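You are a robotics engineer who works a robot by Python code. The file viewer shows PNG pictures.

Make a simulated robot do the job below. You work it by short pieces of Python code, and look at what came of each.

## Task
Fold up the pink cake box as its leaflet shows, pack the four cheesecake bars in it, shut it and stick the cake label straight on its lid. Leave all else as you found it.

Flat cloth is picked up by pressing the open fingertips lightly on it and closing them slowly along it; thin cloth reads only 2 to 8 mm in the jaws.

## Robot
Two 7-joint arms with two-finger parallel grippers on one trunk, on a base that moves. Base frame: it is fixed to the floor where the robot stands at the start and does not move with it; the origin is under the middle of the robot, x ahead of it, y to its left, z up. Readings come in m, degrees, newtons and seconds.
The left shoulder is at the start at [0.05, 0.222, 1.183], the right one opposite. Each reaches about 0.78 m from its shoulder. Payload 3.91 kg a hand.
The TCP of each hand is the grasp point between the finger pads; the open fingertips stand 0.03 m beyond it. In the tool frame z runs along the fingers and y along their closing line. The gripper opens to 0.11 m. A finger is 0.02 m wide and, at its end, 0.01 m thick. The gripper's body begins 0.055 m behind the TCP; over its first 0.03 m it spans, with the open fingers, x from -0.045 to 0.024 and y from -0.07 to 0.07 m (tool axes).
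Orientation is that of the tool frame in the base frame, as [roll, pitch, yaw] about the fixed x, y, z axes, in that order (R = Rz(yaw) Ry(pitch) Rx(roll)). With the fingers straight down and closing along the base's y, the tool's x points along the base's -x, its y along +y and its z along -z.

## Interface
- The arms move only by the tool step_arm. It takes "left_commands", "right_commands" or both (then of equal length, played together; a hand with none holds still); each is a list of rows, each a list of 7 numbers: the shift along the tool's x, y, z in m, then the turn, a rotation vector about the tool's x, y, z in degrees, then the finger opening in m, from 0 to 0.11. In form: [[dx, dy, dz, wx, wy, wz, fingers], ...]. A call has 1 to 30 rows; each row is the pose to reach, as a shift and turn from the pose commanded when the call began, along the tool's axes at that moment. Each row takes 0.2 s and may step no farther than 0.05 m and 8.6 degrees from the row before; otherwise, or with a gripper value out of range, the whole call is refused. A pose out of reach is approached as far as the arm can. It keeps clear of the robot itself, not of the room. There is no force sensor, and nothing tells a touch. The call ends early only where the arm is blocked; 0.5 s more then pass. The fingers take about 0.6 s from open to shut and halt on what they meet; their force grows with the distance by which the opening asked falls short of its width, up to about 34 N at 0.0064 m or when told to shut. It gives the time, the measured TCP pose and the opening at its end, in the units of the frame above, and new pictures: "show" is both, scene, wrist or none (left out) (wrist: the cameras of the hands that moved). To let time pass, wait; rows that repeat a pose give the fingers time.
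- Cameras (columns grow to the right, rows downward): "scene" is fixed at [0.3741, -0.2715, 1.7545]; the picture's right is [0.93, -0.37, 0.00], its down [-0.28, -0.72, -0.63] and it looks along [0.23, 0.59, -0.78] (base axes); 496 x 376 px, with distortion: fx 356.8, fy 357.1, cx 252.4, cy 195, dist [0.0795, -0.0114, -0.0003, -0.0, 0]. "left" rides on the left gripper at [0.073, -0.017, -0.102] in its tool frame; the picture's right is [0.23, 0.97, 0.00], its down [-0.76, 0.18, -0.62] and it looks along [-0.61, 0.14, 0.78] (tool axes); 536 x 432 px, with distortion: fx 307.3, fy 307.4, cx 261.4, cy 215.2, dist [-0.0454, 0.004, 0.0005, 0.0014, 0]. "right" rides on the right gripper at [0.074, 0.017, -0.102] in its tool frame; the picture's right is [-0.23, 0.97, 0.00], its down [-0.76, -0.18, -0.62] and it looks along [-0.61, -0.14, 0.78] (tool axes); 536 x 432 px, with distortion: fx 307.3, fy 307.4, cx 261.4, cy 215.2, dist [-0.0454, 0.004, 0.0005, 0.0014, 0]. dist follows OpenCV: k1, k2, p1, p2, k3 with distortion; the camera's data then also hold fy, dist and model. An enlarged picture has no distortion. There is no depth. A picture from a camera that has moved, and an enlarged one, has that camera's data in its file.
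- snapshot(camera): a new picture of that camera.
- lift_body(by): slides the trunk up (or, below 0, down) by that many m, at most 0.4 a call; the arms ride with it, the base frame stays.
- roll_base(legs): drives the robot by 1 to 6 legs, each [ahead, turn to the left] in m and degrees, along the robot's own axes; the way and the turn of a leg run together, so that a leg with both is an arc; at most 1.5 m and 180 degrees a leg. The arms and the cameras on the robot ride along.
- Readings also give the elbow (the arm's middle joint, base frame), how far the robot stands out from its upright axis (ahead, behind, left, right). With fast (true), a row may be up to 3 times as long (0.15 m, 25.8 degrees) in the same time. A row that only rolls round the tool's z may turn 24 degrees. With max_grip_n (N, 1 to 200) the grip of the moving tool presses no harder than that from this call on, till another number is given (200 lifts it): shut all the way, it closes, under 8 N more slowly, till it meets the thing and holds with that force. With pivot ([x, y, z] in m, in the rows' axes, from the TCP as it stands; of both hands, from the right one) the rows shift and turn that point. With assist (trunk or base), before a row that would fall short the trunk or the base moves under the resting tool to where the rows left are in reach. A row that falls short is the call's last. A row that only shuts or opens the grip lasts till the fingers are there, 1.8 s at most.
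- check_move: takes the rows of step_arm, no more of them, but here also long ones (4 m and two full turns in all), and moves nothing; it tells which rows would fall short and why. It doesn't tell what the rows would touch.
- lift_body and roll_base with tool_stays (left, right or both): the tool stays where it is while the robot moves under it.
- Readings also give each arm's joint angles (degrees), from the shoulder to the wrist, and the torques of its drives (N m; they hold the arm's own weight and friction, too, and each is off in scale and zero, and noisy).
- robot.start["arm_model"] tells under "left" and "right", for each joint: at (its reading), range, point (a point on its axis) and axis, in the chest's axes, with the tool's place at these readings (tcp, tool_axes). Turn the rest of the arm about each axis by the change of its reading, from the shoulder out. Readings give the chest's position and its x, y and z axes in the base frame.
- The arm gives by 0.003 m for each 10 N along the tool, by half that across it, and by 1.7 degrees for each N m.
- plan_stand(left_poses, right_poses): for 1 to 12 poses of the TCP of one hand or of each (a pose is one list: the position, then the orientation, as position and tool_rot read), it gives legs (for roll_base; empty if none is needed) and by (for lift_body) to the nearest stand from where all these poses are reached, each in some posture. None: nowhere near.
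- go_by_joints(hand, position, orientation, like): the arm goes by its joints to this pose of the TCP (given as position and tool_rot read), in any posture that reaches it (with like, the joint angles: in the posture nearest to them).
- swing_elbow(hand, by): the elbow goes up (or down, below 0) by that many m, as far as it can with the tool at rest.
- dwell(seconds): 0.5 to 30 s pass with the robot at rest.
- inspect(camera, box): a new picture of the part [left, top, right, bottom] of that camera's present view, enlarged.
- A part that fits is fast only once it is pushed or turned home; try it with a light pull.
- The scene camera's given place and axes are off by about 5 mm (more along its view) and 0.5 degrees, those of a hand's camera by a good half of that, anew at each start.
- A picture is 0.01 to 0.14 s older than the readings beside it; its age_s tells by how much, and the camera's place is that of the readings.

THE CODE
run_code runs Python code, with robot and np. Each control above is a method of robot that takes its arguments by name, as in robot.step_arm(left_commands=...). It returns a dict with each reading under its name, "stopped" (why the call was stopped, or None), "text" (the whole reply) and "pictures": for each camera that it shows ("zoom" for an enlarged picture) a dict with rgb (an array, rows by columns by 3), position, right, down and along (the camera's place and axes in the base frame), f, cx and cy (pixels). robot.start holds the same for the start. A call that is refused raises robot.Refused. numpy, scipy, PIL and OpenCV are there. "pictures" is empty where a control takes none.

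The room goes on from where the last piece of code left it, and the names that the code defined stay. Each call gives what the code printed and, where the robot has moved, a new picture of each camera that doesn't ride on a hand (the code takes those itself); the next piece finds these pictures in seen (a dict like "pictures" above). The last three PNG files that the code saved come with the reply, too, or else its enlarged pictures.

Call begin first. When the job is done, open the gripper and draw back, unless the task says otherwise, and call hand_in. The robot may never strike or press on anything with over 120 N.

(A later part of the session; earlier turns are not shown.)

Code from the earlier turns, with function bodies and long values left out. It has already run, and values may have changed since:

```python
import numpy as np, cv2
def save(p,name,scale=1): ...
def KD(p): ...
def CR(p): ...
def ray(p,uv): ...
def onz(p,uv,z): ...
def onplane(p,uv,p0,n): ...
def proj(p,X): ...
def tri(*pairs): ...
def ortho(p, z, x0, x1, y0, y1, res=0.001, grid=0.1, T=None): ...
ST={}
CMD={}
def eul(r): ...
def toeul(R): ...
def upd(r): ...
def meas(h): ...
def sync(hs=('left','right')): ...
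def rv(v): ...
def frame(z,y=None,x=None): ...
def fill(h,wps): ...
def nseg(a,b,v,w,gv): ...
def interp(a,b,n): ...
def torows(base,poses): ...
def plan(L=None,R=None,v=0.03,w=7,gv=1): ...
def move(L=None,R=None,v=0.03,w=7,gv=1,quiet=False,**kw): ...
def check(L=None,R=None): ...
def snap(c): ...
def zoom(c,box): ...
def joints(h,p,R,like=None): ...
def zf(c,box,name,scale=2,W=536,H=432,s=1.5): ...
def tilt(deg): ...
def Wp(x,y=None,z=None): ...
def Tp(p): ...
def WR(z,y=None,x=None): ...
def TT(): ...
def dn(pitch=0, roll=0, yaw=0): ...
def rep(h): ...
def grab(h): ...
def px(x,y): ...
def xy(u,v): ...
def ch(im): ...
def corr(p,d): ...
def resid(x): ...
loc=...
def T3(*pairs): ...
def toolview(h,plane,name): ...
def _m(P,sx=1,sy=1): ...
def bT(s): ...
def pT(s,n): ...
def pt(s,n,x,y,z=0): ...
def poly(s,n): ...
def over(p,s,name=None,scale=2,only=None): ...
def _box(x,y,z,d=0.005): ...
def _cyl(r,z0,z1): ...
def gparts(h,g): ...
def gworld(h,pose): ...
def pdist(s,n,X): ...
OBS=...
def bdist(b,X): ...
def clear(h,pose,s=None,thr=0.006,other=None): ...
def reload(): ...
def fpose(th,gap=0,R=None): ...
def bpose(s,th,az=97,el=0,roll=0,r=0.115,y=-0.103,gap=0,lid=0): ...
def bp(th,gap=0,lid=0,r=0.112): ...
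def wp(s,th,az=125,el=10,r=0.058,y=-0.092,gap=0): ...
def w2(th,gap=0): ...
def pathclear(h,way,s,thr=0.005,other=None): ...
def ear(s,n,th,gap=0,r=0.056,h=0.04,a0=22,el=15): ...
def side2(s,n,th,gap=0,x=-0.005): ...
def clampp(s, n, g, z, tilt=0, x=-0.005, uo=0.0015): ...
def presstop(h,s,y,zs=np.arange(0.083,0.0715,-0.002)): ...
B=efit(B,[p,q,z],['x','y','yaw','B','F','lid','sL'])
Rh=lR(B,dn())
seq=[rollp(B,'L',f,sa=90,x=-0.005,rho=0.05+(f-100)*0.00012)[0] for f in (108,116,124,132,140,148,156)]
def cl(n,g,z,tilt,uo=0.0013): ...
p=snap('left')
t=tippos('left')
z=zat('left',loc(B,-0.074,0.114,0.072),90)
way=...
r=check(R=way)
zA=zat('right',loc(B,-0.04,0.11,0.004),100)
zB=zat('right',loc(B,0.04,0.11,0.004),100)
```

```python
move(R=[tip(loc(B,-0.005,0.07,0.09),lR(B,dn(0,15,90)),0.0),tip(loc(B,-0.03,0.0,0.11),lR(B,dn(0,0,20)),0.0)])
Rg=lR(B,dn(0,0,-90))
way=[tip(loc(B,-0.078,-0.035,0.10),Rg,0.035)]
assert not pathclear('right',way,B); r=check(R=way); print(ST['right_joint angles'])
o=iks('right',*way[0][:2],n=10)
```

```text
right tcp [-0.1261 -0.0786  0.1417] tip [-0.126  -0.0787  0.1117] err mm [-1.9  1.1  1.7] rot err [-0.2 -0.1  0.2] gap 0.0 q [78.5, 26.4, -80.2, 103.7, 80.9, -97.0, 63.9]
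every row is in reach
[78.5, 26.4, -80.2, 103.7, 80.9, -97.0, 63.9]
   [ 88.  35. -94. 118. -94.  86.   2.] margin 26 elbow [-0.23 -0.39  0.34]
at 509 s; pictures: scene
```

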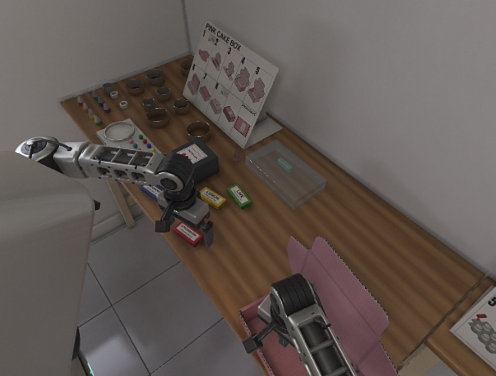

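```python
Rg=lR(B,dn(0,0,90))
way=[tip(loc(B,-0.078,-0.035,0.10),Rg,0.035)]
assert not pathclear('right',way,B); move(R=way); resync('right')
p=snap('right'); z=zoom('scene',[205,220,425,376]); B=efit(B,[z,p],['x','y','yaw','F','B','lid'])
move(R=[tip(loc(B,-0.077,-0.035,0.03),Rg,0.035)]); move(R=[(None,None,0.0)])
Bn=dict(B,x=-0.03,y=0.07,yaw=0)
move(L=[tip([-0.15,0.36,0.15],dn(0,0,10),0.11)])
g0=CMD['right']; way=[carry('right',B,mix(B,Bn,t),g0) for t in np.linspace(0.1,1,10)]
r=check(R=way); assert 'every row' in r['text']
move(R=way,v=0.01,w=4)
move(R=[(None,None,0.03)]); pr=tippos('right')
move(R=[tip([pr[0],pr[1],0.11],CMD['right'][1]),tip([-0.17,-0.15,0.14],dn(0,0,0),0.0)])
z=zoom('scene',[190,170,390,340]); B=efit(Bn,[z],['x','y','yaw','B','lid','F'],rads=(0.012,0.008,0.004,0.002)); over(z,B,'a.png',1.8);
```

```text
right tcp [-0.1785 -0.1089  0.1302] tip [-0.1783 -0.1089  0.1002] err mm [-1.8 -1.4  0.2] rot err [ 0.  -0.4  0.2] gap 0.0349 q [78.9, 34.9, -84.6, 118.7, 81.1, -93.4, 1.1]
{'x': -0.0925, 'y': -0.0846, 'yaw': -8.0, 'F': 86.8, 'B': 87.0, 'lid': -2.9} n 980 med 0.51
right tcp [-0.1729 -0.1088  0.061 ] tip [-0.1729 -0.1088  0.031 ] err mm [ 0.7 -0.3  1. ] rot err [0.  0.  0.4] gap 0.0349 q [71.6, 34.1, -89.7, 113.7, 72.1, -86.9, -2.1]
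right tcp [-0.1733 -0.1086  0.0612] tip [-0.1733 -0.1086  0.0312] err mm [ 0.3 -0.   1.2] rot err [-0.  -0.1  0.4] gap 0.0027 q [71.6, 34.2, -89.7, 114.0, 72.0, -87.0, -1.9]
left tcp [-0.1481  0.3617  0.1798] tip [-0.1482  0.3617  0.1498] err mm [ 1.9  1.7 -0.2] rot err [-0.2  0.3  0. ] gap 0.1097 q [85.7, 77.7, -81.7, 108.9, 90.7, -94.3, 41.1]
every row is in reach
right tcp [-0.1066  0.0368  0.0606] tip [-0.1067  0.0368  0.0306] err mm [0.4 1.8 0.6] rot err [-0.   0.3  0.4] gap 0.0027 q [73.5, 3.7, -88.0, 78.5, 73.9, -87.7, -15.2]
right tcp [-0.1066  0.0368  0.0606] tip [-0.1067  0.0368  0.0306] err mm [0.4 1.8 0.6] rot err [-0.   0.3  0.4] gap 0.0306 q [73.5, 3.7, -88.0, 78.5, 74.0, -87.7, -15.2]
right tcp [-0.1673 -0.1514  0.1704] tip [-0.1673 -0.1514  0.1404] err mm [ 2.7 -1.4  0.4] rot err [0.  0.  0.4] gap 0.0 q [78.2, 41.5, -74.4, 119.8, 86.1, -101.1, 76.4]
{'x': -0.0337, 'y': 0.069, 'yaw': 0.6, 'B': 85.2, 'lid': -1.3, 'F': 92.4} n 919 med 0.62
at 524 s; pictures: scene, a.png
```

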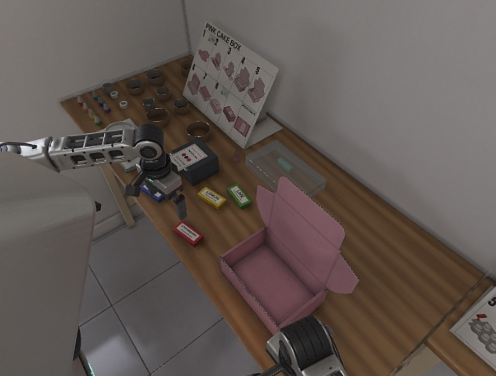

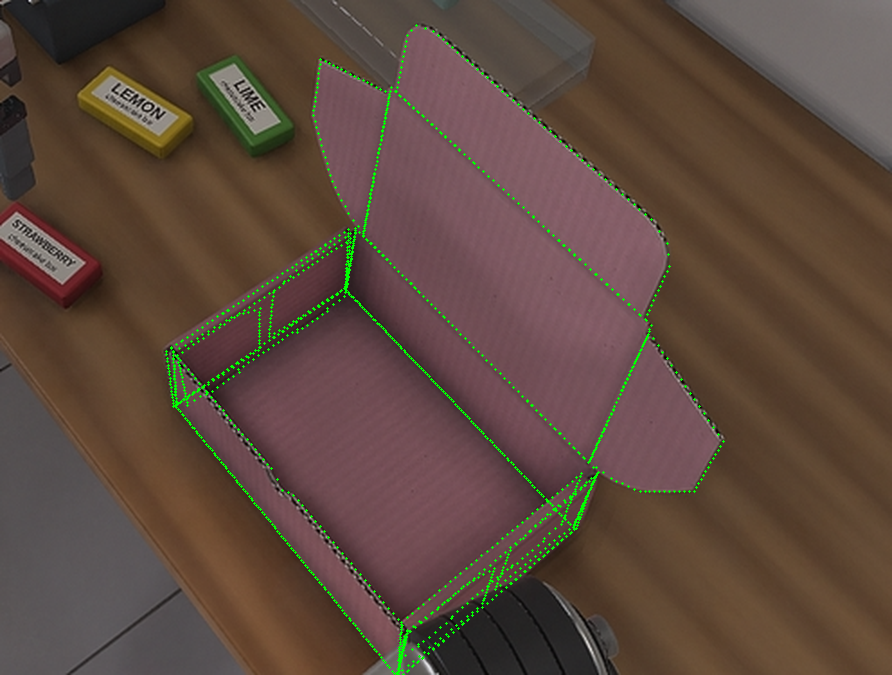

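```python
move(L=[tip([-0.21,0.28,0.17],dn(0,0,10),0.11)],R=[tip([-0.21,-0.18,0.17],dn(0,0,0),0.0)])
def base_to(xt,yt,ht=16.4):
    x0,y0,h0=ST['robot x, y, heading']; d=Wp(xt,yt,0)[:2]-np.array([x0,y0]); a=np.degrees(np.arctan2(d[1],d[0])); L=float(np.linalg.norm(d))
    w=lambda t:(t+180)%360-180
    if abs(w(a-h0))>100: a=a+180; L=-L
    legs=[[0,float(w(a-h0))],[L,0],[0,float(w(ht-a))]]; print(legs)
    r=upd(robot.roll_base(legs=legs)); sync(); print(r['stopped'],ST['robot x, y, heading'],Tp(ST['chest position']))
base_to(-0.47,0.10)
z=zoom('scene',[130,125,260,250]); 
save(top(z,0.02,-0.2,0.2,0.25,0.7,res=0.0005,grid=0.05),'a.png')
```

```text
left tcp [-0.2086  0.2805  0.1997] tip [-0.2087  0.2806  0.1697] err mm [ 1.4  0.5 -0.3] rot err [ 0.2  0.1 -0. ] gap 0.1097 q [87.3, 77.3, -79.4, 128.8, 94.4, -96.7, 61.6]
right tcp [-0.2084 -0.1793  0.2001] tip [-0.2084 -0.1793  0.1701] err mm [1.6 0.7 0.1] rot err [0.  0.  0.4] gap 0.0 q [82.7, 50.0, -74.2, 129.8, 93.0, -100.8, 79.1]
[[0, 59.3689045569177], [0.13560648636592823, 0], [0, -59.8689045569177]]
None [0.1481, 0.0208, 16.5] [-0.4687  0.1016  0.3571]
at 537 s; pictures: scene, a.png
```

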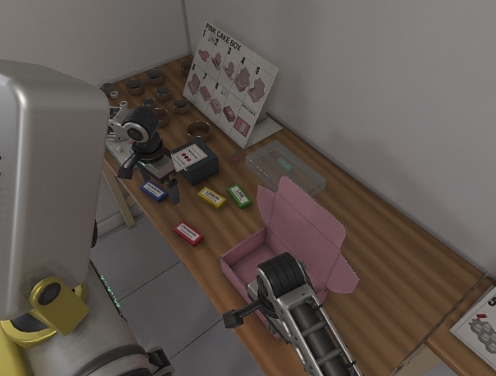

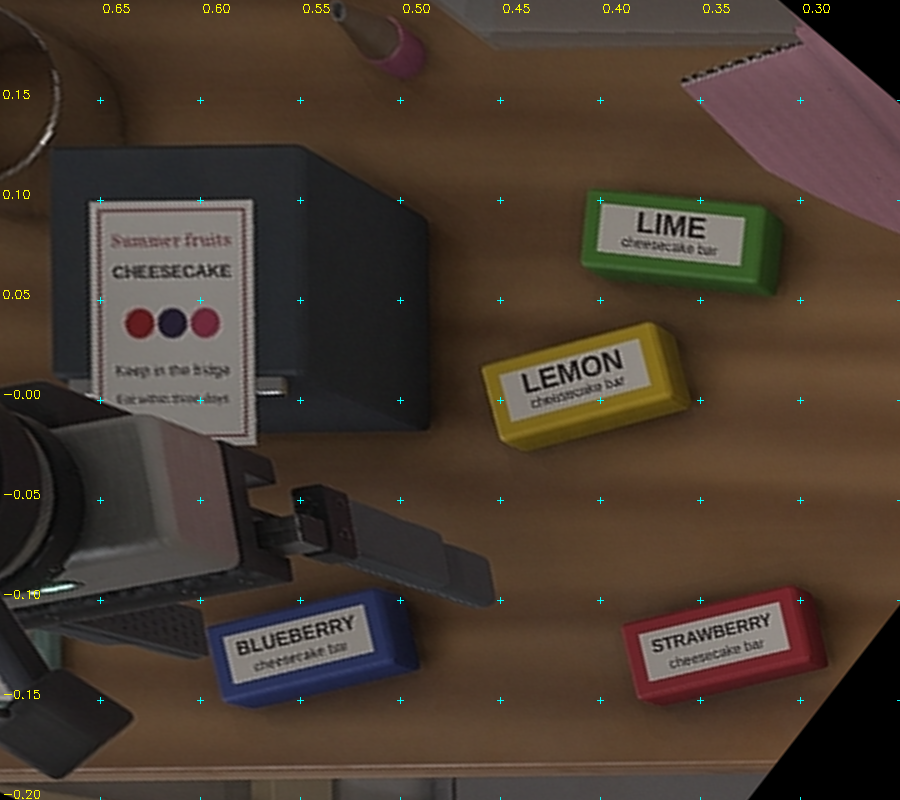

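```python
move(R=[tip([-0.15,-0.22,0.17],dn(0,0,0),0.0)],L=[tip([-0.10,0.40,0.16],dn(-5,0,0),0.11)]); rest()
p=snap('left'); a=top(p,0.02,-0.2,0.2,0.25,0.7,res=0.0005,grid=0.05); save(a,'a.png')
```

```text
left tcp [-0.0969  0.3988  0.1894] tip [-0.0995  0.3989  0.1595] err mm [ 0.5 -1.2 -0.5] rot err [0.2 0.1 0.1] gap 0.1097 q [85.6, 68.2, -80.2, 115.1, 94.6, -99.5, 47.1]
right tcp [-0.1504 -0.2199  0.2007] tip [-0.1503 -0.2198  0.1707] err mm [-0.4  0.1  0.7] rot err [ 0.2 -0.1  0.2] gap 0.0 q [77.7, 82.9, -69.0, 129.2, 94.5, -97.6, 46.5]
at 539 s; pictures: scene, a.png
```

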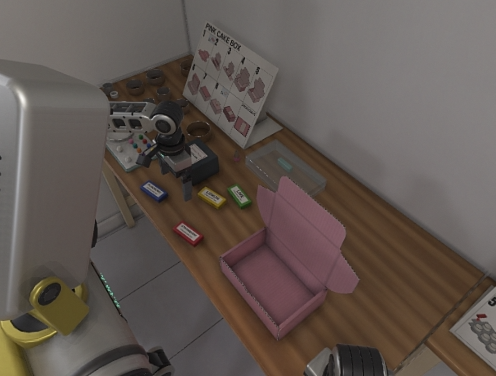

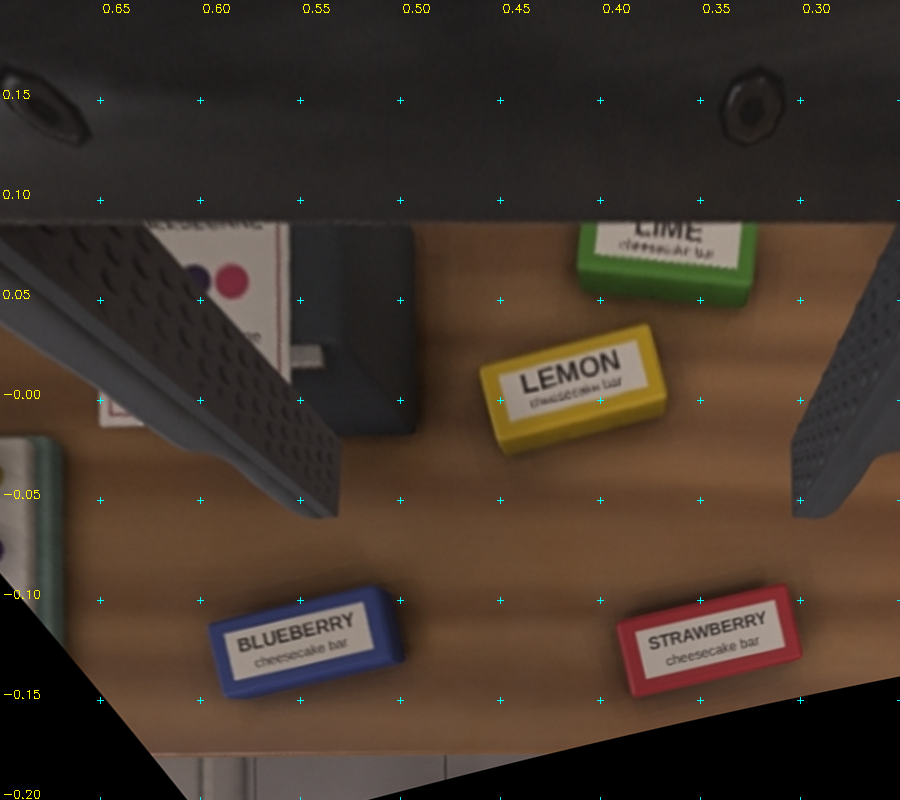

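```python
z=zoom('scene',[190,170,390,340]); B=efit(dict(B,F=89),[z],['x','y','yaw','B','lid','F'])
bars={'straw':(-0.120,0.3445,13),'blue':(-0.120,0.5495,13),'lemon':(0.0095,0.4125,14),'lime':(0.082,0.365,-4.5)}
def pickbar(n):
    x,y,yw=bars[n]; R_=dn(0,0,yw)
    way=[tip([x,y,0.12],R_,0.11),tip([x,y,0.05],R_,0.11)]
    r=check(L=way+[tip([x,y,0.004],R_,0.11)]); assert 'every' in r['text']
    move(L=way); resync('left')
    move(L=[tip([x,y,0.035],R_,0.11)]); p=snap('left'); save(top(p,0.02,x-0.06,x+0.06,y-0.09,y+0.09,res=0.0003,grid=0.01),'a.png')
    move(L=[tip([x,y,0.004],R_,0.11)],v=0.012)
    move(L=[(None,None,0.0)],max_grip_n=10); rest(); g=ST['left_finger_gap']; print('grip',g)
    assert 0.08<g<0.095
    move(L=[tip([x,y,0.03],R_),tip([x,y,0.12],R_)],v=0.02)
    return g
def overbox(yl):
    R_=lR(B,dn(0,0,-90)); way=[tip([-0.06,0.30,0.125],dn(0,0,-40)),tip(loc(B,-0.01,0.13,0.125),R_),tip(loc(B,0.0,yl,0.12),R_)]
    assert not pathclear('left',[(w[0],w[1],0.09) for w in way],B,thr=0.008)
    r=check(L=way+[tip(loc(B,0.002,yl,0.0065),R_)]); assert 'every' in r['text']
    move(L=way,v=0.025); print(armclear('left',s=B,thr=0.02))
    p=snap('left'); over(p,B,'b.png',1.5)
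for k in ('straw','lime','lemon','blue'): OBS.pop(k,None)
pickbar('straw'); overbox(-0.066)
```

```text
{'x': -0.0325, 'y': 0.0688, 'yaw': 0.5, 'B': 86.0, 'lid': -3.1, 'F': 89.4} n 981 med 0.60
every row is in reach
left tcp [-0.1193  0.3442  0.0799] tip [-0.1193  0.3442  0.0499] err mm [ 0.7 -0.3 -0.1] rot err [ 0.1  0.  -0.2] gap 0.1097 q [74.5, 63.9, -90.0, 123.7, 76.5, -82.4, 73.4]
left tcp [-0.1188  0.345   0.0654] tip [-0.1188  0.345   0.0354] err mm [1.2 0.5 0.4] rot err [ 0.1  0.  -0.2] gap 0.1097 q [72.7, 63.5, -90.9, 122.8, 74.5, -80.7, 73.3]
left tcp [-0.121   0.3457  0.0342] tip [-0.121   0.3458  0.0042] err mm [-1.   1.2  0.2] rot err [ 0.1  0.  -0.2] gap 0.1097 q [68.9, 62.2, -92.6, 120.3, 70.3, -77.0, 73.2]
left tcp [-0.1212  0.3458  0.0341] tip [-0.1212  0.3458  0.0041] err mm [-1.2  1.3  0.1] rot err [0.1 0.  0.5] gap 0.0896 q [68.8, 62.2, -92.5, 120.4, 70.3, -77.0, 73.7]
grip 0.0896
left tcp [-0.1204  0.3463  0.1505] tip [-0.1204  0.3463  0.1205] err mm [-0.4  1.8  0.5] rot err [ 0.  -0.1  0.5] gap 0.0896 q [81.4, 65.4, -83.4, 126.5, 86.3, -91.2, 73.9]
every row is in reach
left tcp [-0.032   0.0038  0.151 ] tip [-0.0319  0.0037  0.121 ] err mm [-0.1  1.   1. ] rot err [-0.2 -0.2  0.2] gap 0.0896 q [85.4, -5.4, -87.1, 70.2, 84.5, -91.5, -14.2]
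(array([-0.125,  0.277,  0.334]), [])
at 553 s; pictures: scene, a.png, b.png
```

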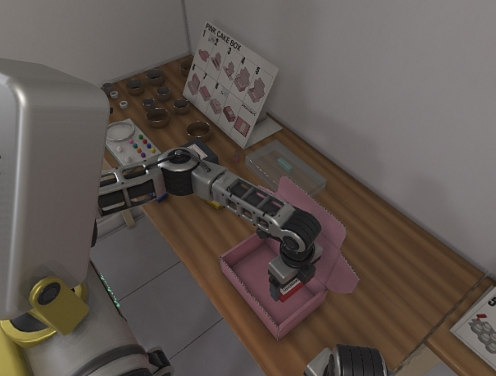

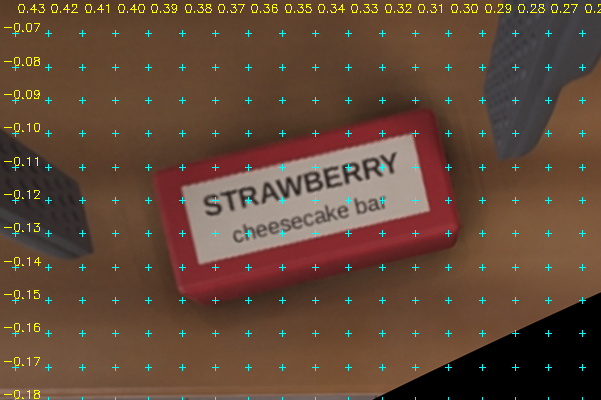

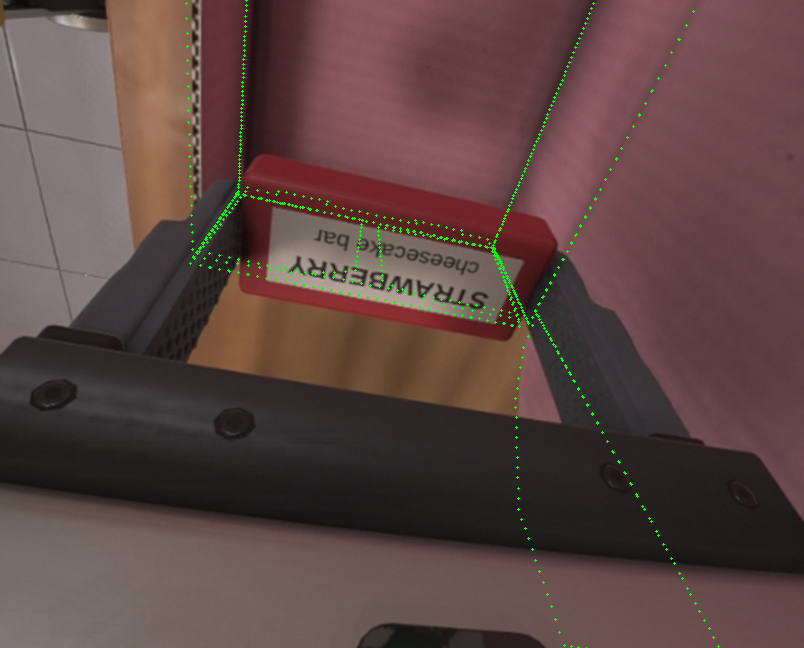

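```python
def putbar(yl):
    R_=lR(B,dn(0,0,-90))
    move(L=[tip(loc(B,0.004,yl,0.03),R_)],v=0.02); move(L=[tip(loc(B,0.004,yl,0.0062),R_)],v=0.006)
    move(L=[(None,None,0.099)]); move(L=[tip(loc(B,0.003,yl,0.04),R_),tip(loc(B,0.0,yl,0.125),R_)],v=0.015)
    p=snap('left'); save(p,'c.png',1.5)
    move(L=[tip(loc(B,-0.01,0.13,0.125),R_),tip([-0.06,0.30,0.125],dn(0,0,-40),0.11)])
putbar(-0.066)
pickbar('blue'); overbox(-0.022); putbar(-0.022)
```

```text
left tcp [-0.0282  0.0041  0.0602] tip [-0.028   0.004   0.0302] err mm [-0.3  1.3  0.2] rot err [-0.3 -0.3  0.2] gap 0.0896 q [76.3, -6.7, -92.3, 64.7, 77.7, -83.5, -17.2]
left tcp [-0.0278  0.0025  0.0374] tip [-0.0277  0.0023  0.0074] err mm [ 0.1 -0.4  1.2] rot err [-0.3 -0.3  0.1] gap 0.0896 q [74.8, -7.4, -94.9, 62.6, 77.7, -80.4, -17.9]
left tcp [-0.0277  0.0024  0.0374] tip [-0.0276  0.0023  0.0074] err mm [ 0.2 -0.4  1.2] rot err [-0.3 -0.3  0.1] gap 0.0983 q [74.8, -7.4, -94.9, 62.6, 77.6, -80.4, -17.9]
left tcp [-0.0328  0.0038  0.1557] tip [-0.0326  0.0036  0.1257] err mm [-0.8  1.   0.7] rot err [-0.3 -0.3  0.1] gap 0.0983 q [87.0, -5.1, -87.2, 70.7, 86.1, -91.7, -13.9]
left tcp [-0.0611  0.2997  0.1552] tip [-0.061   0.2998  0.1252] err mm [-1.1 -0.3  0.2] rot err [ 0.1 -0.1  0.2] gap 0.1077 q [83.3, 50.8, -83.8, 112.2, 86.5, -92.6, 21.1]
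every row is in reach
left tcp [-0.1196  0.5502  0.0787] tip [-0.1198  0.5502  0.0487] err mm [ 0.4  0.7 -1.3] rot err [ 0.   0.3 -0.1] gap 0.1077 q [68.6, 87.5, -84.4, 105.6, 84.9, -75.4, 31.4]
left tcp [-0.121   0.5511  0.0661] tip [-0.1209  0.5511  0.0361] err mm [-1.   1.6  1.1] rot err [-0.1 -0.2  0.4] gap 0.1077 q [67.1, 87.2, -85.3, 105.2, 83.9, -72.5, 31.9]
left tcp [-0.1196  0.5515  0.0357] tip [-0.1194  0.5515  0.0057] err mm [0.4 2.  1.7] rot err [-0.1 -0.2  0.4] gap 0.1077 q [63.9, 85.1, -87.2, 102.8, 82.3, -67.7, 32.2]
left tcp [-0.1198  0.5515  0.0357] tip [-0.1197  0.5514  0.0057] err mm [0.2 2.  1.7] rot err [-0.1 -0.2  0.4] gap 0.0899 q [63.9, 85.1, -87.2, 102.8, 82.3, -67.7, 32.2]
grip 0.0896
left tcp [-0.1211  0.5504  0.1506] tip [-0.121   0.5504  0.1206] err mm [-1.1  0.9  0.6] rot err [-0.1 -0.2  0.4] gap 0.0896 q [72.7, 90.3, -75.3, 108.5, 89.2, -87.2, 31.3]
every row is in reach
left tcp [-0.0326  0.0479  0.1525] tip [-0.0325  0.0478  0.1225] err mm [-0.3  1.   2.5] rot err [-0.2 -0.3  0.5] gap 0.0896 q [82.0, 3.2, -81.6, 80.1, 80.5, -96.1, -13.6]
(array([-0.123,  0.322,  0.316]), [])
left tcp [-0.0275  0.0478  0.0619] tip [-0.0274  0.0477  0.0319] err mm [0.8 1.  1.9] rot err [-0.3 -0.3  0.4] gap 0.0896 q [73.5, 2.5, -87.9, 75.0, 73.5, -86.7, -16.7]
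left tcp [-0.0264  0.0495  0.0382] tip [-0.0262  0.0494  0.0082] err mm [1.9 2.6 2. ] rot err [-0.2 -0.3  0.5] gap 0.0896 q [71.3, 2.0, -89.1, 72.9, 71.8, -84.5, -17.7]
left tcp [-0.0264  0.0494  0.0382] tip [-0.0263  0.0492  0.0082] err mm [1.9 2.5 2. ] rot err [-0.3 -0.3  0.5] gap 0.0987 q [71.3, 2.0, -89.1, 72.9, 71.7, -84.5, -17.7]
left tcp [-0.0309  0.0476  0.1581] tip [-0.0308  0.0474  0.1281] err mm [1.4 0.7 3.1] rot err [-0.3 -0.3  0.5] gap 0.0987 q [82.3, 3.2, -81.5, 79.9, 80.7, -96.2, -13.7]
left tcp [-0.0602  0.3026  0.1586] tip [-0.0599  0.3026  0.1286] err mm [-0.2  2.6  3.6] rot err [-0.  -0.5  0.5] gap 0.1077 q [77.9, 50.5, -76.3, 112.5, 84.2, -96.6, 20.8]
at 585 s; pictures: scene, a.png, b.png, c.png
```

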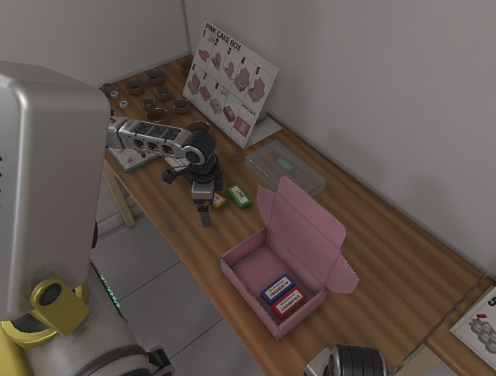

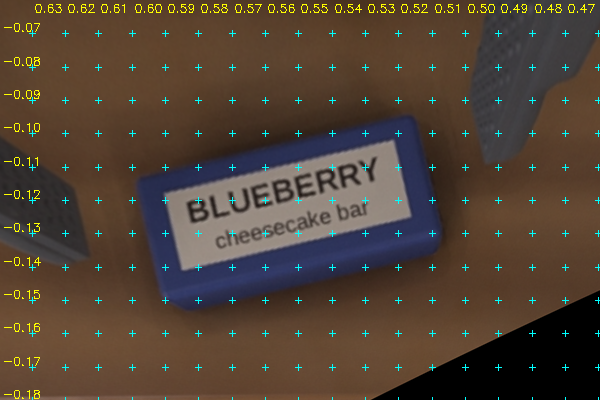

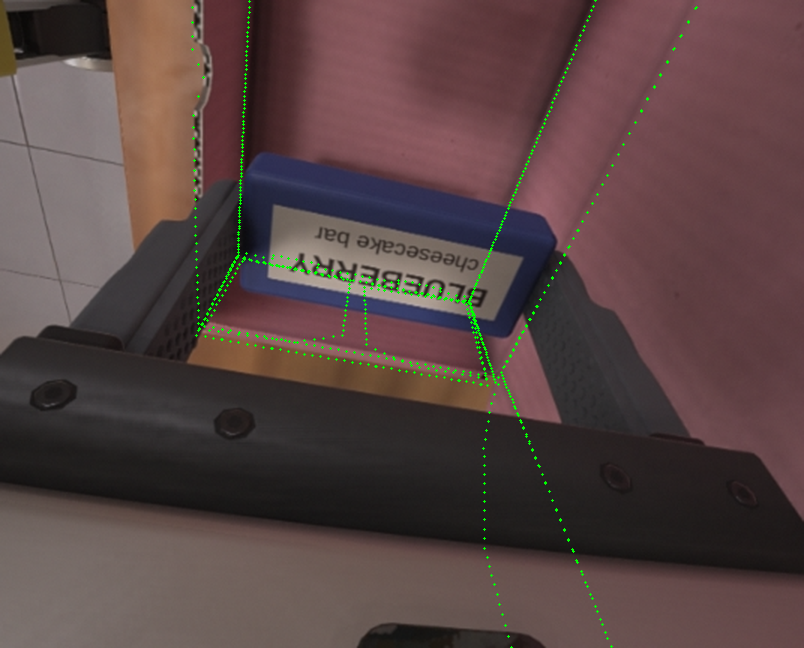

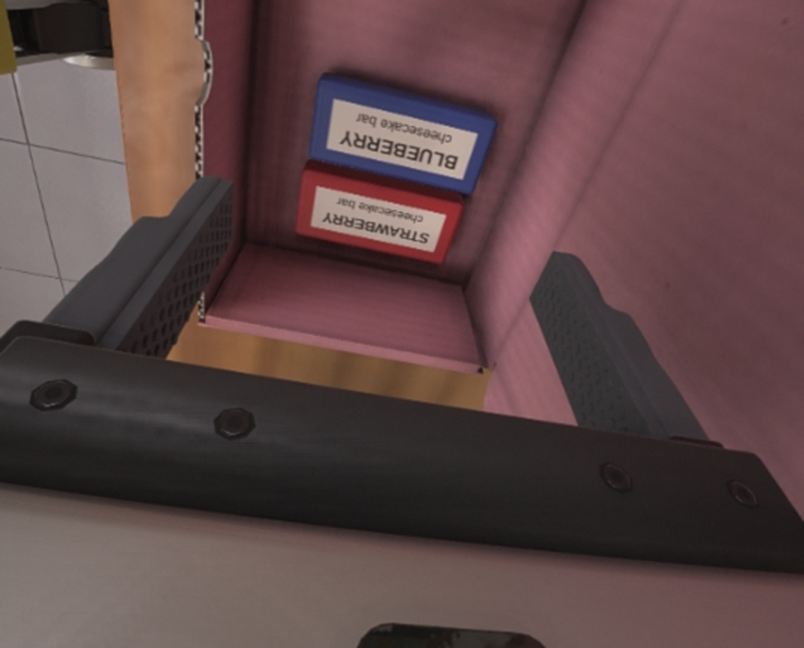

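```python
pickbar('lemon'); overbox(0.0235); putbar(0.0235)
```

```text
every row is in reach
left tcp [0.0087 0.4162 0.0814] tip [0.0088 0.4162 0.0514] err mm [-0.8  3.7  1.4] rot err [ 0.  -0.2  0. ] gap 0.1077 q [68.8, 54.5, -75.7, 89.0, 77.7, -86.4, 47.1]
left tcp [0.0097 0.4117 0.0653] tip [0.0098 0.4117 0.0353] err mm [ 0.2 -0.8  0.3] rot err [ 0.  -0.2  0.1] gap 0.1077 q [67.1, 53.4, -76.3, 87.8, 76.6, -84.5, 47.3]
left tcp [0.0101 0.4105 0.0341] tip [0.0102 0.4106 0.0041] err mm [ 0.6 -2.   0.1] rot err [ 0.  -0.2  0.1] gap 0.1077 q [63.9, 52.1, -77.1, 85.5, 74.7, -80.8, 46.6]
left tcp [0.0098 0.4101 0.0334] tip [0.0099 0.4101 0.0034] err mm [ 0.3 -2.4 -0.6] rot err [ 0.  -0.2  0.1] gap 0.0893 q [63.9, 52.0, -77.1, 85.4, 74.6, -80.8, 46.6]
grip 0.0898
left tcp [0.0104 0.4103 0.1501] tip [0.0105 0.4103 0.1201] err mm [ 0.9 -2.2  0.1] rot err [ 0.  -0.2  0.1] gap 0.0898 q [75.7, 54.9, -72.8, 91.5, 81.8, -95.5, 48.7]
every row is in reach
left tcp [-0.0316  0.09    0.1509] tip [-0.0315  0.0899  0.1209] err mm [ 1.1 -2.3  0.9] rot err [-0.1 -0.2  0.3] gap 0.0898 q [81.3, 10.9, -81.7, 87.0, 80.9, -96.2, -14.4]
(array([-0.127,  0.361,  0.314]), [])
left tcp [-0.0262  0.0889  0.0609] tip [-0.0261  0.0889  0.0309] err mm [ 2.6 -3.5  0.9] rot err [-0.1 -0.2  0.2] gap 0.0898 q [72.7, 10.1, -86.9, 82.3, 73.0, -87.6, -17.4]
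left tcp [-0.0271  0.0898  0.0375] tip [-0.027   0.0898  0.0075] err mm [ 1.6 -2.5  1.3] rot err [ 0.  -0.2  0.2] gap 0.0898 q [71.3, 9.7, -89.2, 80.5, 72.0, -84.6, -18.0]
left tcp [-0.0272  0.0897  0.0374] tip [-0.0271  0.0897  0.0074] err mm [ 1.6 -2.6  1.2] rot err [ 0.  -0.2  0.2] gap 0.0987 q [71.3, 9.7, -89.2, 80.5, 72.0, -84.6, -18.0]
left tcp [-0.0321  0.0897  0.1574] tip [-0.032   0.0897  0.1274] err mm [ 0.6 -2.6  2.4] rot err [ 0.  -0.2  0.3] gap 0.0987 q [82.5, 10.9, -81.5, 87.2, 82.0, -96.5, -14.2]
left tcp [-0.0586  0.2982  0.157 ] tip [-0.0586  0.298   0.127 ] err mm [ 1.4 -1.8  2. ] rot err [-0.4 -0.   0.1] gap 0.1074 q [77.0, 49.8, -75.5, 112.1, 84.0, -96.8, 20.8]
at 607 s; pictures: scene, a.png, b.png, c.png
```

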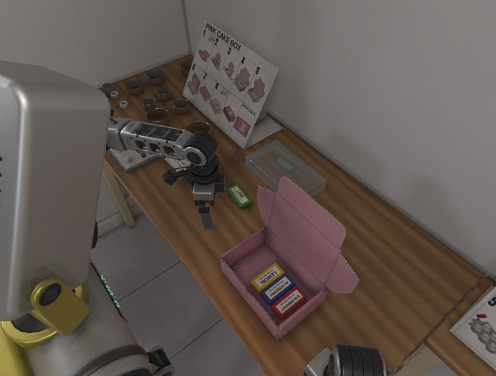

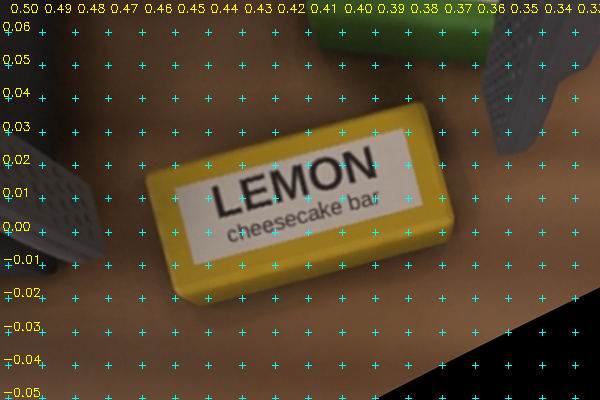

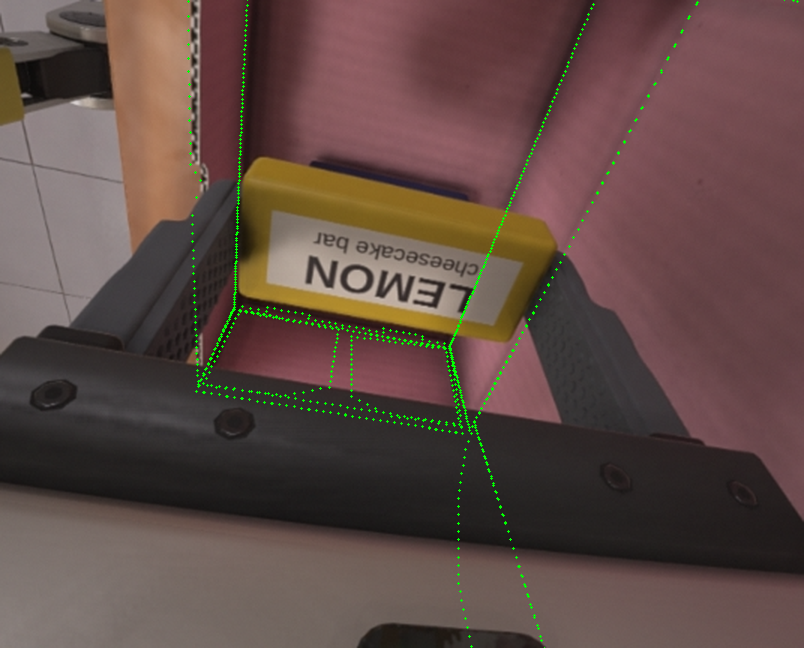

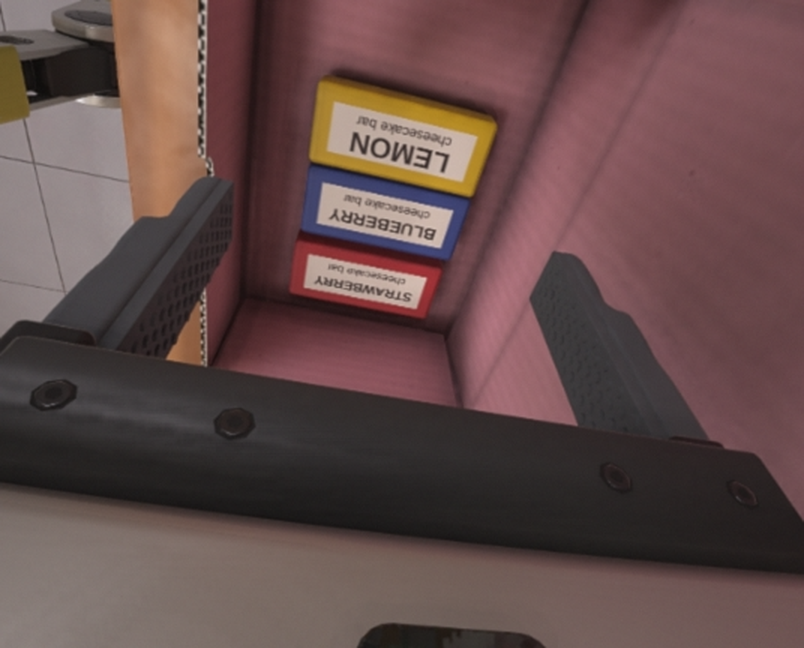

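```python
assert not pathclear('left',[tip([0.082,0.365,0.12],dn(0,0,-4.5),0.11),tip([0.082,0.365,0.03],dn(0,0,-4.5),0.11)],B,thr=0.012)
pickbar('lime'); overbox(0.067); putbar(0.067)
z=zoom('scene',[215,225,345,340]); save(z,'a.png',1.6)
```

```text
every row is in reach
left tcp [0.0832 0.3627 0.0806] tip [0.0831 0.3626 0.0506] err mm [ 1.2 -2.3  0.6] rot err [-0.2  0.1 -0.2] gap 0.1074 q [74.4, 36.6, -78.5, 66.9, 77.9, -86.9, 24.4]
left tcp [0.0816 0.3654 0.0647] tip [0.0816 0.3654 0.0347] err mm [-0.4  0.4 -0.3] rot err [-0.1 -0.1 -0.2] gap 0.1074 q [72.7, 36.6, -78.6, 66.4, 77.2, -85.3, 24.0]
left tcp [0.0824 0.3664 0.0339] tip [0.0825 0.3664 0.0039] err mm [ 0.4  1.4 -0.1] rot err [-0.1 -0.1 -0.2] gap 0.1074 q [69.8, 35.0, -79.0, 63.2, 75.8, -81.9, 22.6]
left tcp [0.0823 0.3667 0.034 ] tip [0.0823 0.3667 0.004 ] err mm [ 0.3  1.7 -0. ] rot err [-0.  -0.1 -0.2] gap 0.09 q [69.8, 35.1, -79.0, 63.3, 75.8, -81.9, 22.7]
grip 0.0899
left tcp [0.0806 0.3662 0.1502] tip [0.0806 0.3662 0.1202] err mm [-1.4  1.2  0.2] rot err [-0.  -0.1 -0.2] gap 0.0899 q [80.6, 38.2, -75.9, 70.0, 80.3, -95.1, 25.5]
every row is in reach
left tcp [-0.0337  0.1376  0.1506] tip [-0.0336  0.1377  0.1206] err mm [-0.6  1.8  0.6] rot err [ 0.1 -0.2 -0.2] gap 0.0899 q [80.2, 19.5, -80.5, 94.2, 81.0, -96.8, -16.5]
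(array([-0.135,  0.407,  0.309]), [])
left tcp [-0.0292  0.1366  0.0603] tip [-0.0291  0.1366  0.0303] err mm [-0.1  0.8  0.3] rot err [ 0.  -0.2 -0.2] gap 0.0899 q [72.3, 18.6, -86.7, 89.2, 73.1, -87.3, -19.3]
left tcp [-0.0297  0.1372  0.0367] tip [-0.0296  0.1372  0.0067] err mm [-0.6  1.3  0.5] rot err [ 0.  -0.2 -0.2] gap 0.09 q [70.1, 18.2, -87.9, 87.5, 71.2, -85.0, -20.2]
left tcp [-0.0294  0.1369  0.0368] tip [-0.0293  0.1369  0.0068] err mm [-0.2  1.   0.6] rot err [ 0.  -0.1 -0.2] gap 0.0989 q [70.0, 18.2, -87.9, 87.4, 71.2, -84.9, -20.2]
left tcp [-0.0333  0.1363  0.1557] tip [-0.0332  0.1363  0.1257] err mm [-0.1  0.5  0.7] rot err [ 0.  -0.2 -0.2] gap 0.0989 q [81.0, 19.5, -80.6, 94.2, 81.9, -96.8, -16.4]
left tcp [-0.0589  0.3007  0.1551] tip [-0.0588  0.3006  0.1251] err mm [1.1 0.7 0.1] rot err [-0.1 -0.2  0.1] gap 0.1087 q [76.5, 50.1, -75.6, 112.2, 83.4, -96.9, 20.4]
at 627 s; pictures: scene, b.png, c.png, a.png
```

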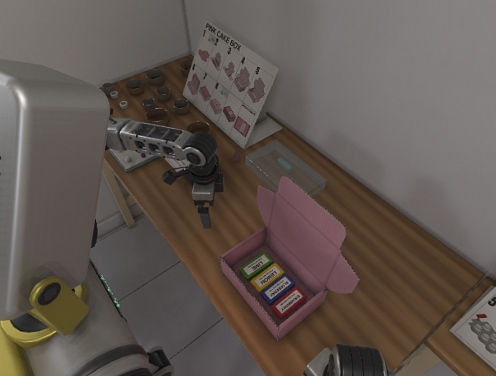

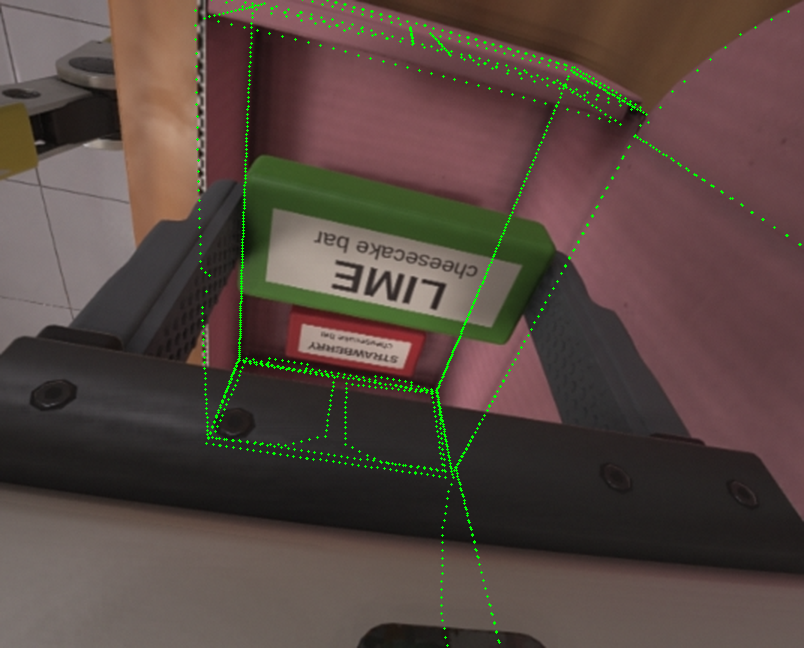

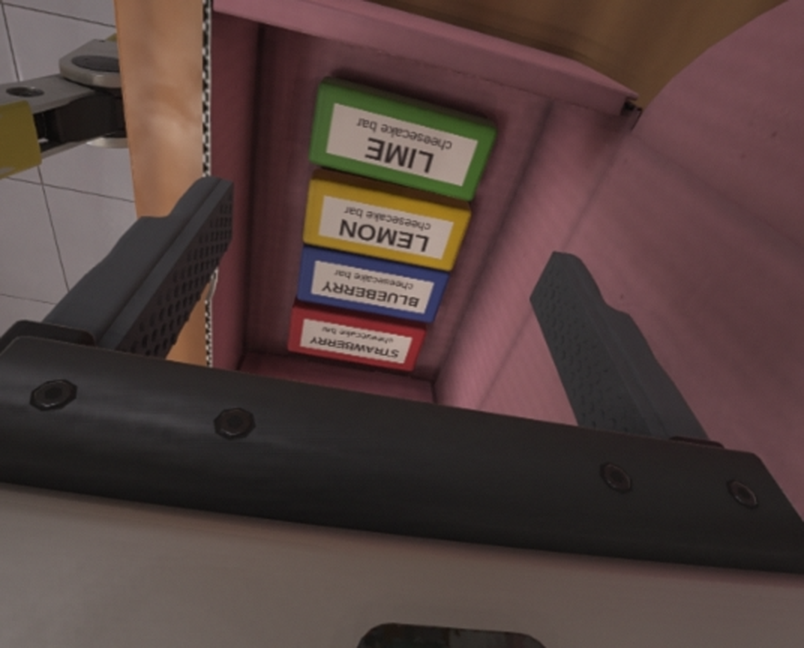

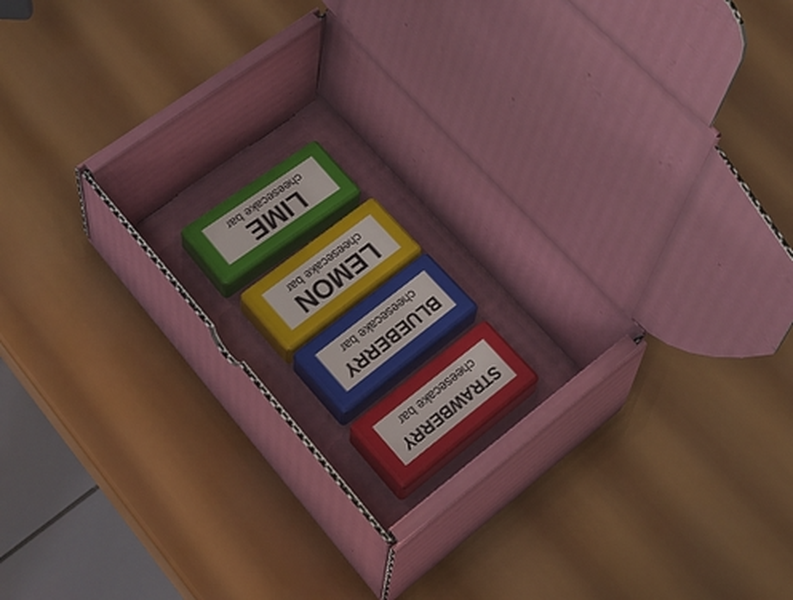

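```python
open('/workdir/b.py','a').write('''
for _k in ('straw','lime','lemon','blue'): OBS.pop(_k,None)
def flapp(s,n,th,g,el=35,r=0.026,xl=0.226,back=0):
    sy=1 if n=='L' else -1; s2=dict(s,**{'fl'+n:th}); T=pT(s2,'fl'+n); e=np.radians(el)
    z=T[:3,:3]@np.array([-np.sin(e),-sy*np.cos(e),0]); x=T[:3,:3]@np.array([np.cos(e),-sy*np.sin(e),0])
    R=WR(z,x=x); P=pt(s2,'fl'+n,xl,sy*(0.1078+r))
    return tip(P-back*z,R,g),s2
def wallhold(s,n,g,z=0.035,x=-0.04):
    sy=1 if n=='L' else -1
    return tip(loc(s,x,sy*0.1142,z),lR(s,dn()),g)
'''); reload()
z=zoom('scene',[190,170,390,340]); B=efit(B,[z],['x','y','yaw','B','lid','F','flL','flR','tuck'])
hl=wallhold(B,'L',0.0095)
for th in (0,45,90,110,132):
    P_,s2=flapp(B,'R',th,0.0026); print(th,Tp(P_[0]),clear('right',P_,s2,other=hl,thr=0.008))
print(clear('left',hl,B,thr=0.008))
for th in (0,65,132): iks('right',*flapp(B,'R',th,0)[0][:2],n=12); print()
rep('right')
```

```text
{'x': -0.0326, 'y': 0.0689, 'yaw': 0.3, 'B': 85.9, 'lid': -3.2, 'F': 91.6, 'flL': 2.7, 'flR': 3.1, 'tuck': 0.6} n 952 med 0.57
0 [ 0.0613 -0.0889  0.1681] ['f+/flR 0.3', 'f-/flR 0.3']
45 [ 0.0257 -0.0743  0.1726] ['f+/flR 0.3', 'f-/flR 0.3']
90 [ 0.0108 -0.0386  0.1744] ['f+/flR 0.3', 'f-/flR 0.3']
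110 [ 0.0137 -0.0213  0.1741] ['f+/flR 0.3', 'f-/flR 0.3']
132 [ 0.0235 -0.0047  0.1728] ['f+/flR 0.3', 'f-/lid 6.0', 'f-/flR 0.3', 'wrist/other.wrist 1.7']
['f+/eFL 2.4', 'f+/sL 0.7', 'f+/tL 0.8', 'f+/iL 7.7', 'f-/eFL 5.0', 'f-/sL 6.7', 'f-/tL -0.1', 'f-/iL -0.3']
   [ 86.  46. -99.  65. -30.  72. -84.] margin 43 elbow [-0.2  -0.32  0.34]
   [ 62.  42. -53.  65. 118. -85. 110.] margin 30 elbow [-0.21 -0.31  0.25]
   [ 61.  42. -52.  65. -62.  85. -70.] margin 30 elbow [-0.21 -0.3   0.25]
   [ 102.  -10.  131.   65.  -85. -106.   46.] margin 9 elbow [-0.13 -0.08  0.4 ]

   [  50.   57.  -55.  124.   46.  -60. -140.] margin 20 elbow [-0.27 -0.36  0.25]
   [  81.   62.  -91.  124.   46.  -48. -126.] margin 20 elbow [-0.26 -0.37  0.33]
   [  41.   53.  -44.  124. -135.   65.   35.] margin 20 elbow [-0.28 -0.35  0.22]
   [  84.   62.  -95.  124. -134.   46.   56.] margin 20 elbow [-0.26 -0.37  0.34]
   [  20.  -10.    7.  124.   15. -101.  157.] margin 13 elbow [-0.3  -0.07  0.09]

   [ 105.   10. -119.  100.   65.  -97.  -51.] margin 18 elbow [-0.13 -0.15  0.42]
   [ 27. -19. -27. 100. 125. 107.  42.] margin 4 elbow [-0.27 -0.01  0.12]
   [  30.  -15.  -30.  100.  -49. -111. -135.] margin 4 elbow [-0.26 -0.03  0.12]

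right tcp [-0.1504 -0.22    0.2005] tip [-0.1504 -0.2198  0.1705] err mm [-0.4  0.   0.5] rot err [ 0.3 -0.1  0.2] gap 0.0 q [77.8, 83.0, -69.2, 129.2, 94.4, -97.5, 46.4]
at 627 s; pictures: 761_zoom.png
```

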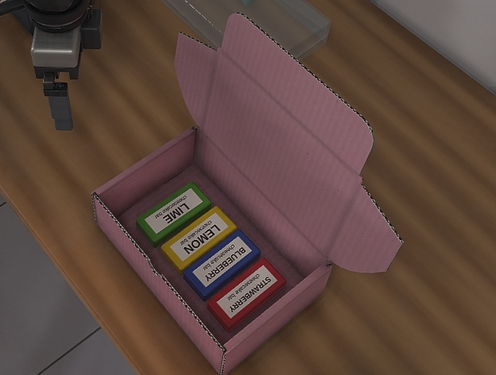

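```python
s=open('/workdir/b.py').read()
s=s.replace("def flapp(s,n,th,g,el=35,","def flapp(s,n,th,g,el=45,").replace("R=WR(z,x=x); P=pt(s2,'fl'+n","R=WR(z,x=-x); P=pt(s2,'fl'+n").replace("return tip(loc(s,x,sy*0.1142,z),lR(s,dn()),g)","return tip(loc(s,x,sy*0.1142,z),lR(s,dn(12)),g)").replace("def wallhold(s,n,g,z=0.035,x=-0.04)","def wallhold(s,n,g,z=0.035,x=-0.035)")
open('/workdir/b.py','w').write(s); reload()
B['F']=90
hl=wallhold(B,'L',0.0095)
for th in (0,45,90,110,132):
    P_,s2=flapp(B,'R',th,0.0026,xl=0.222); print(th,Tp(P_[0]),clear('right',P_,s2,other=hl,thr=0.01))
print(clear('left',hl,B,thr=0.008))
wl=[tip(loc(B,-0.05,0.16,0.12),lR(B,dn(12)),0.035),wallhold(B,'L',0.035,z=0.10),wallhold(B,'L',0.035)]
print(pathclear('left',wl,B)); check(L=wl)
A0=flapp(B,'R',3,0.03,xl=0.222,back=0.085)[0]
wr=[tip([-0.06,-0.2,0.2],dn(0,25,40),0.03),A0]
print(pathclear('right',wr,B,thr=0.01))
check(R=wr+[flapp(B,'R',th,0.0,xl=0.222)[0] for th in (3,30,60,90,110,132)])
```

```text
0 [ 0.0612 -0.0856  0.1681] ['f+/flR 0.3', 'f-/flR 0.3']
45 [ 0.028  -0.0719  0.1723] ['f+/flR 0.3', 'f-/flR 0.3']
90 [ 0.0141 -0.0386  0.174 ] ['f+/flR 0.3', 'f-/flR 0.3']
110 [ 0.0169 -0.0224  0.1737] ['f+/flR 0.3', 'f-/flR 0.3']
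132 [ 0.026  -0.007   0.1725] ['f+/lid 4.9', 'f+/flR 0.3', 'f-/flR 0.3']
['f+/eFL 2.4', 'f+/sL 0.7', 'f+/tL 0.8', 'f+/iL 7.7', 'f-/eFL 5.0', 'f-/sL 6.7', 'f-/tL -0.2', 'f-/iL -0.3']
0
every row is in reach
0
every row is in reach
at 627 s; pictures: scene
```

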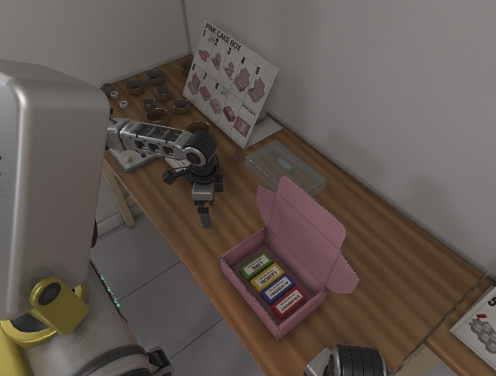

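```python
open('/workdir/b.py','a').write('''
def fronthold(s,n,g,z=0.035,lean=25,y=0.065,up=0):
    sy=1 if n=='L' else -1; R_=lR(s,dn(0,-sy*lean,-sy*90)); P_=tip(loc(s,-0.0765,sy*y,z),R_,g)
    return (P_[0]-up*R_[:,2],R_,g)
'''); reload()
hl=fronthold(B,'L',0.0026)
for th in (90,110,132):
    P_,s2=flapp(B,'R',th,0.0026,xl=0.222); print(th,clear('right',P_,s2,other=hl,thr=0.01))
print(clear('left',hl,B,thr=0.008))
wl=[tip(loc(B,-0.07,0.14,0.13),hl[1],0.03),fronthold(B,'L',0.03,up=0.07)]
assert not pathclear('left',wl+[fronthold(B,'L',0.03)],B); r=check(L=wl+[hl]); assert 'every' in r['text']
move(L=wl,max_grip_n=200); resync('left')
move(L=[fronthold(B,'L',0.03)]); move(L=[(None,None,0.0)])
move(R=wr,max_grip_n=200); resync('right')
p=snap('right'); z=zoom('scene',[190,170,390,340]); B=efit(B,[z,p],['x','y','yaw','B','lid','flR']); over(p,B,'a.png',1.5); over(z,B,'b.png',1.5);
```

```text
90 ['f+/flR 0.3', 'f-/flR 0.3']
110 ['f+/flR 0.3', 'f-/flR 0.3']
132 ['f+/lid 4.9', 'f+/flR 0.3', 'f-/flR 0.3']
['f+/F -0.2', 'f-/F 0.8']
every row is in reach
left tcp [-0.1102  0.1765  0.1251] tip [-0.1102  0.1638  0.0979] err mm [-0.5  0.8 -0.5] rot err [ 0.  -0.1 -0.3] gap 0.0295 q [65.7, 45.8, -74.5, 121.4, 82.1, -72.8, -18.5]
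left tcp [-0.1102  0.1467  0.0615] tip [-0.11    0.1339  0.0343] err mm [-0.6  0.5 -0.7] rot err [-0.1 -0.   0.3] gap 0.0295 q [59.3, 39.4, -79.4, 115.5, 72.1, -67.4, -17.5]
left tcp [-0.1101  0.1466  0.0615] tip [-0.1099  0.1339  0.0344] err mm [-0.5  0.5 -0.7] rot err [-0.2 -0.2  0.3] gap 0.0027 q [59.3, 39.4, -79.4, 115.5, 72.1, -67.4, -17.6]
right tcp [ 0.0621 -0.1451  0.2273] tip [ 0.0603 -0.1238  0.2062] err mm [-1.5  0.4 -1.1] rot err [0.3 0.  0.2] gap 0.0295 q [75.5, 47.2, -61.4, 64.6, 117.9, -92.1, -65.5]
{'x': -0.0332, 'y': 0.0691, 'yaw': 0.0, 'B': 88.2, 'lid': -6.2, 'flR': 0.6} n 1591 med 0.77
at 635 s; pictures: scene, a.png, b.png
```

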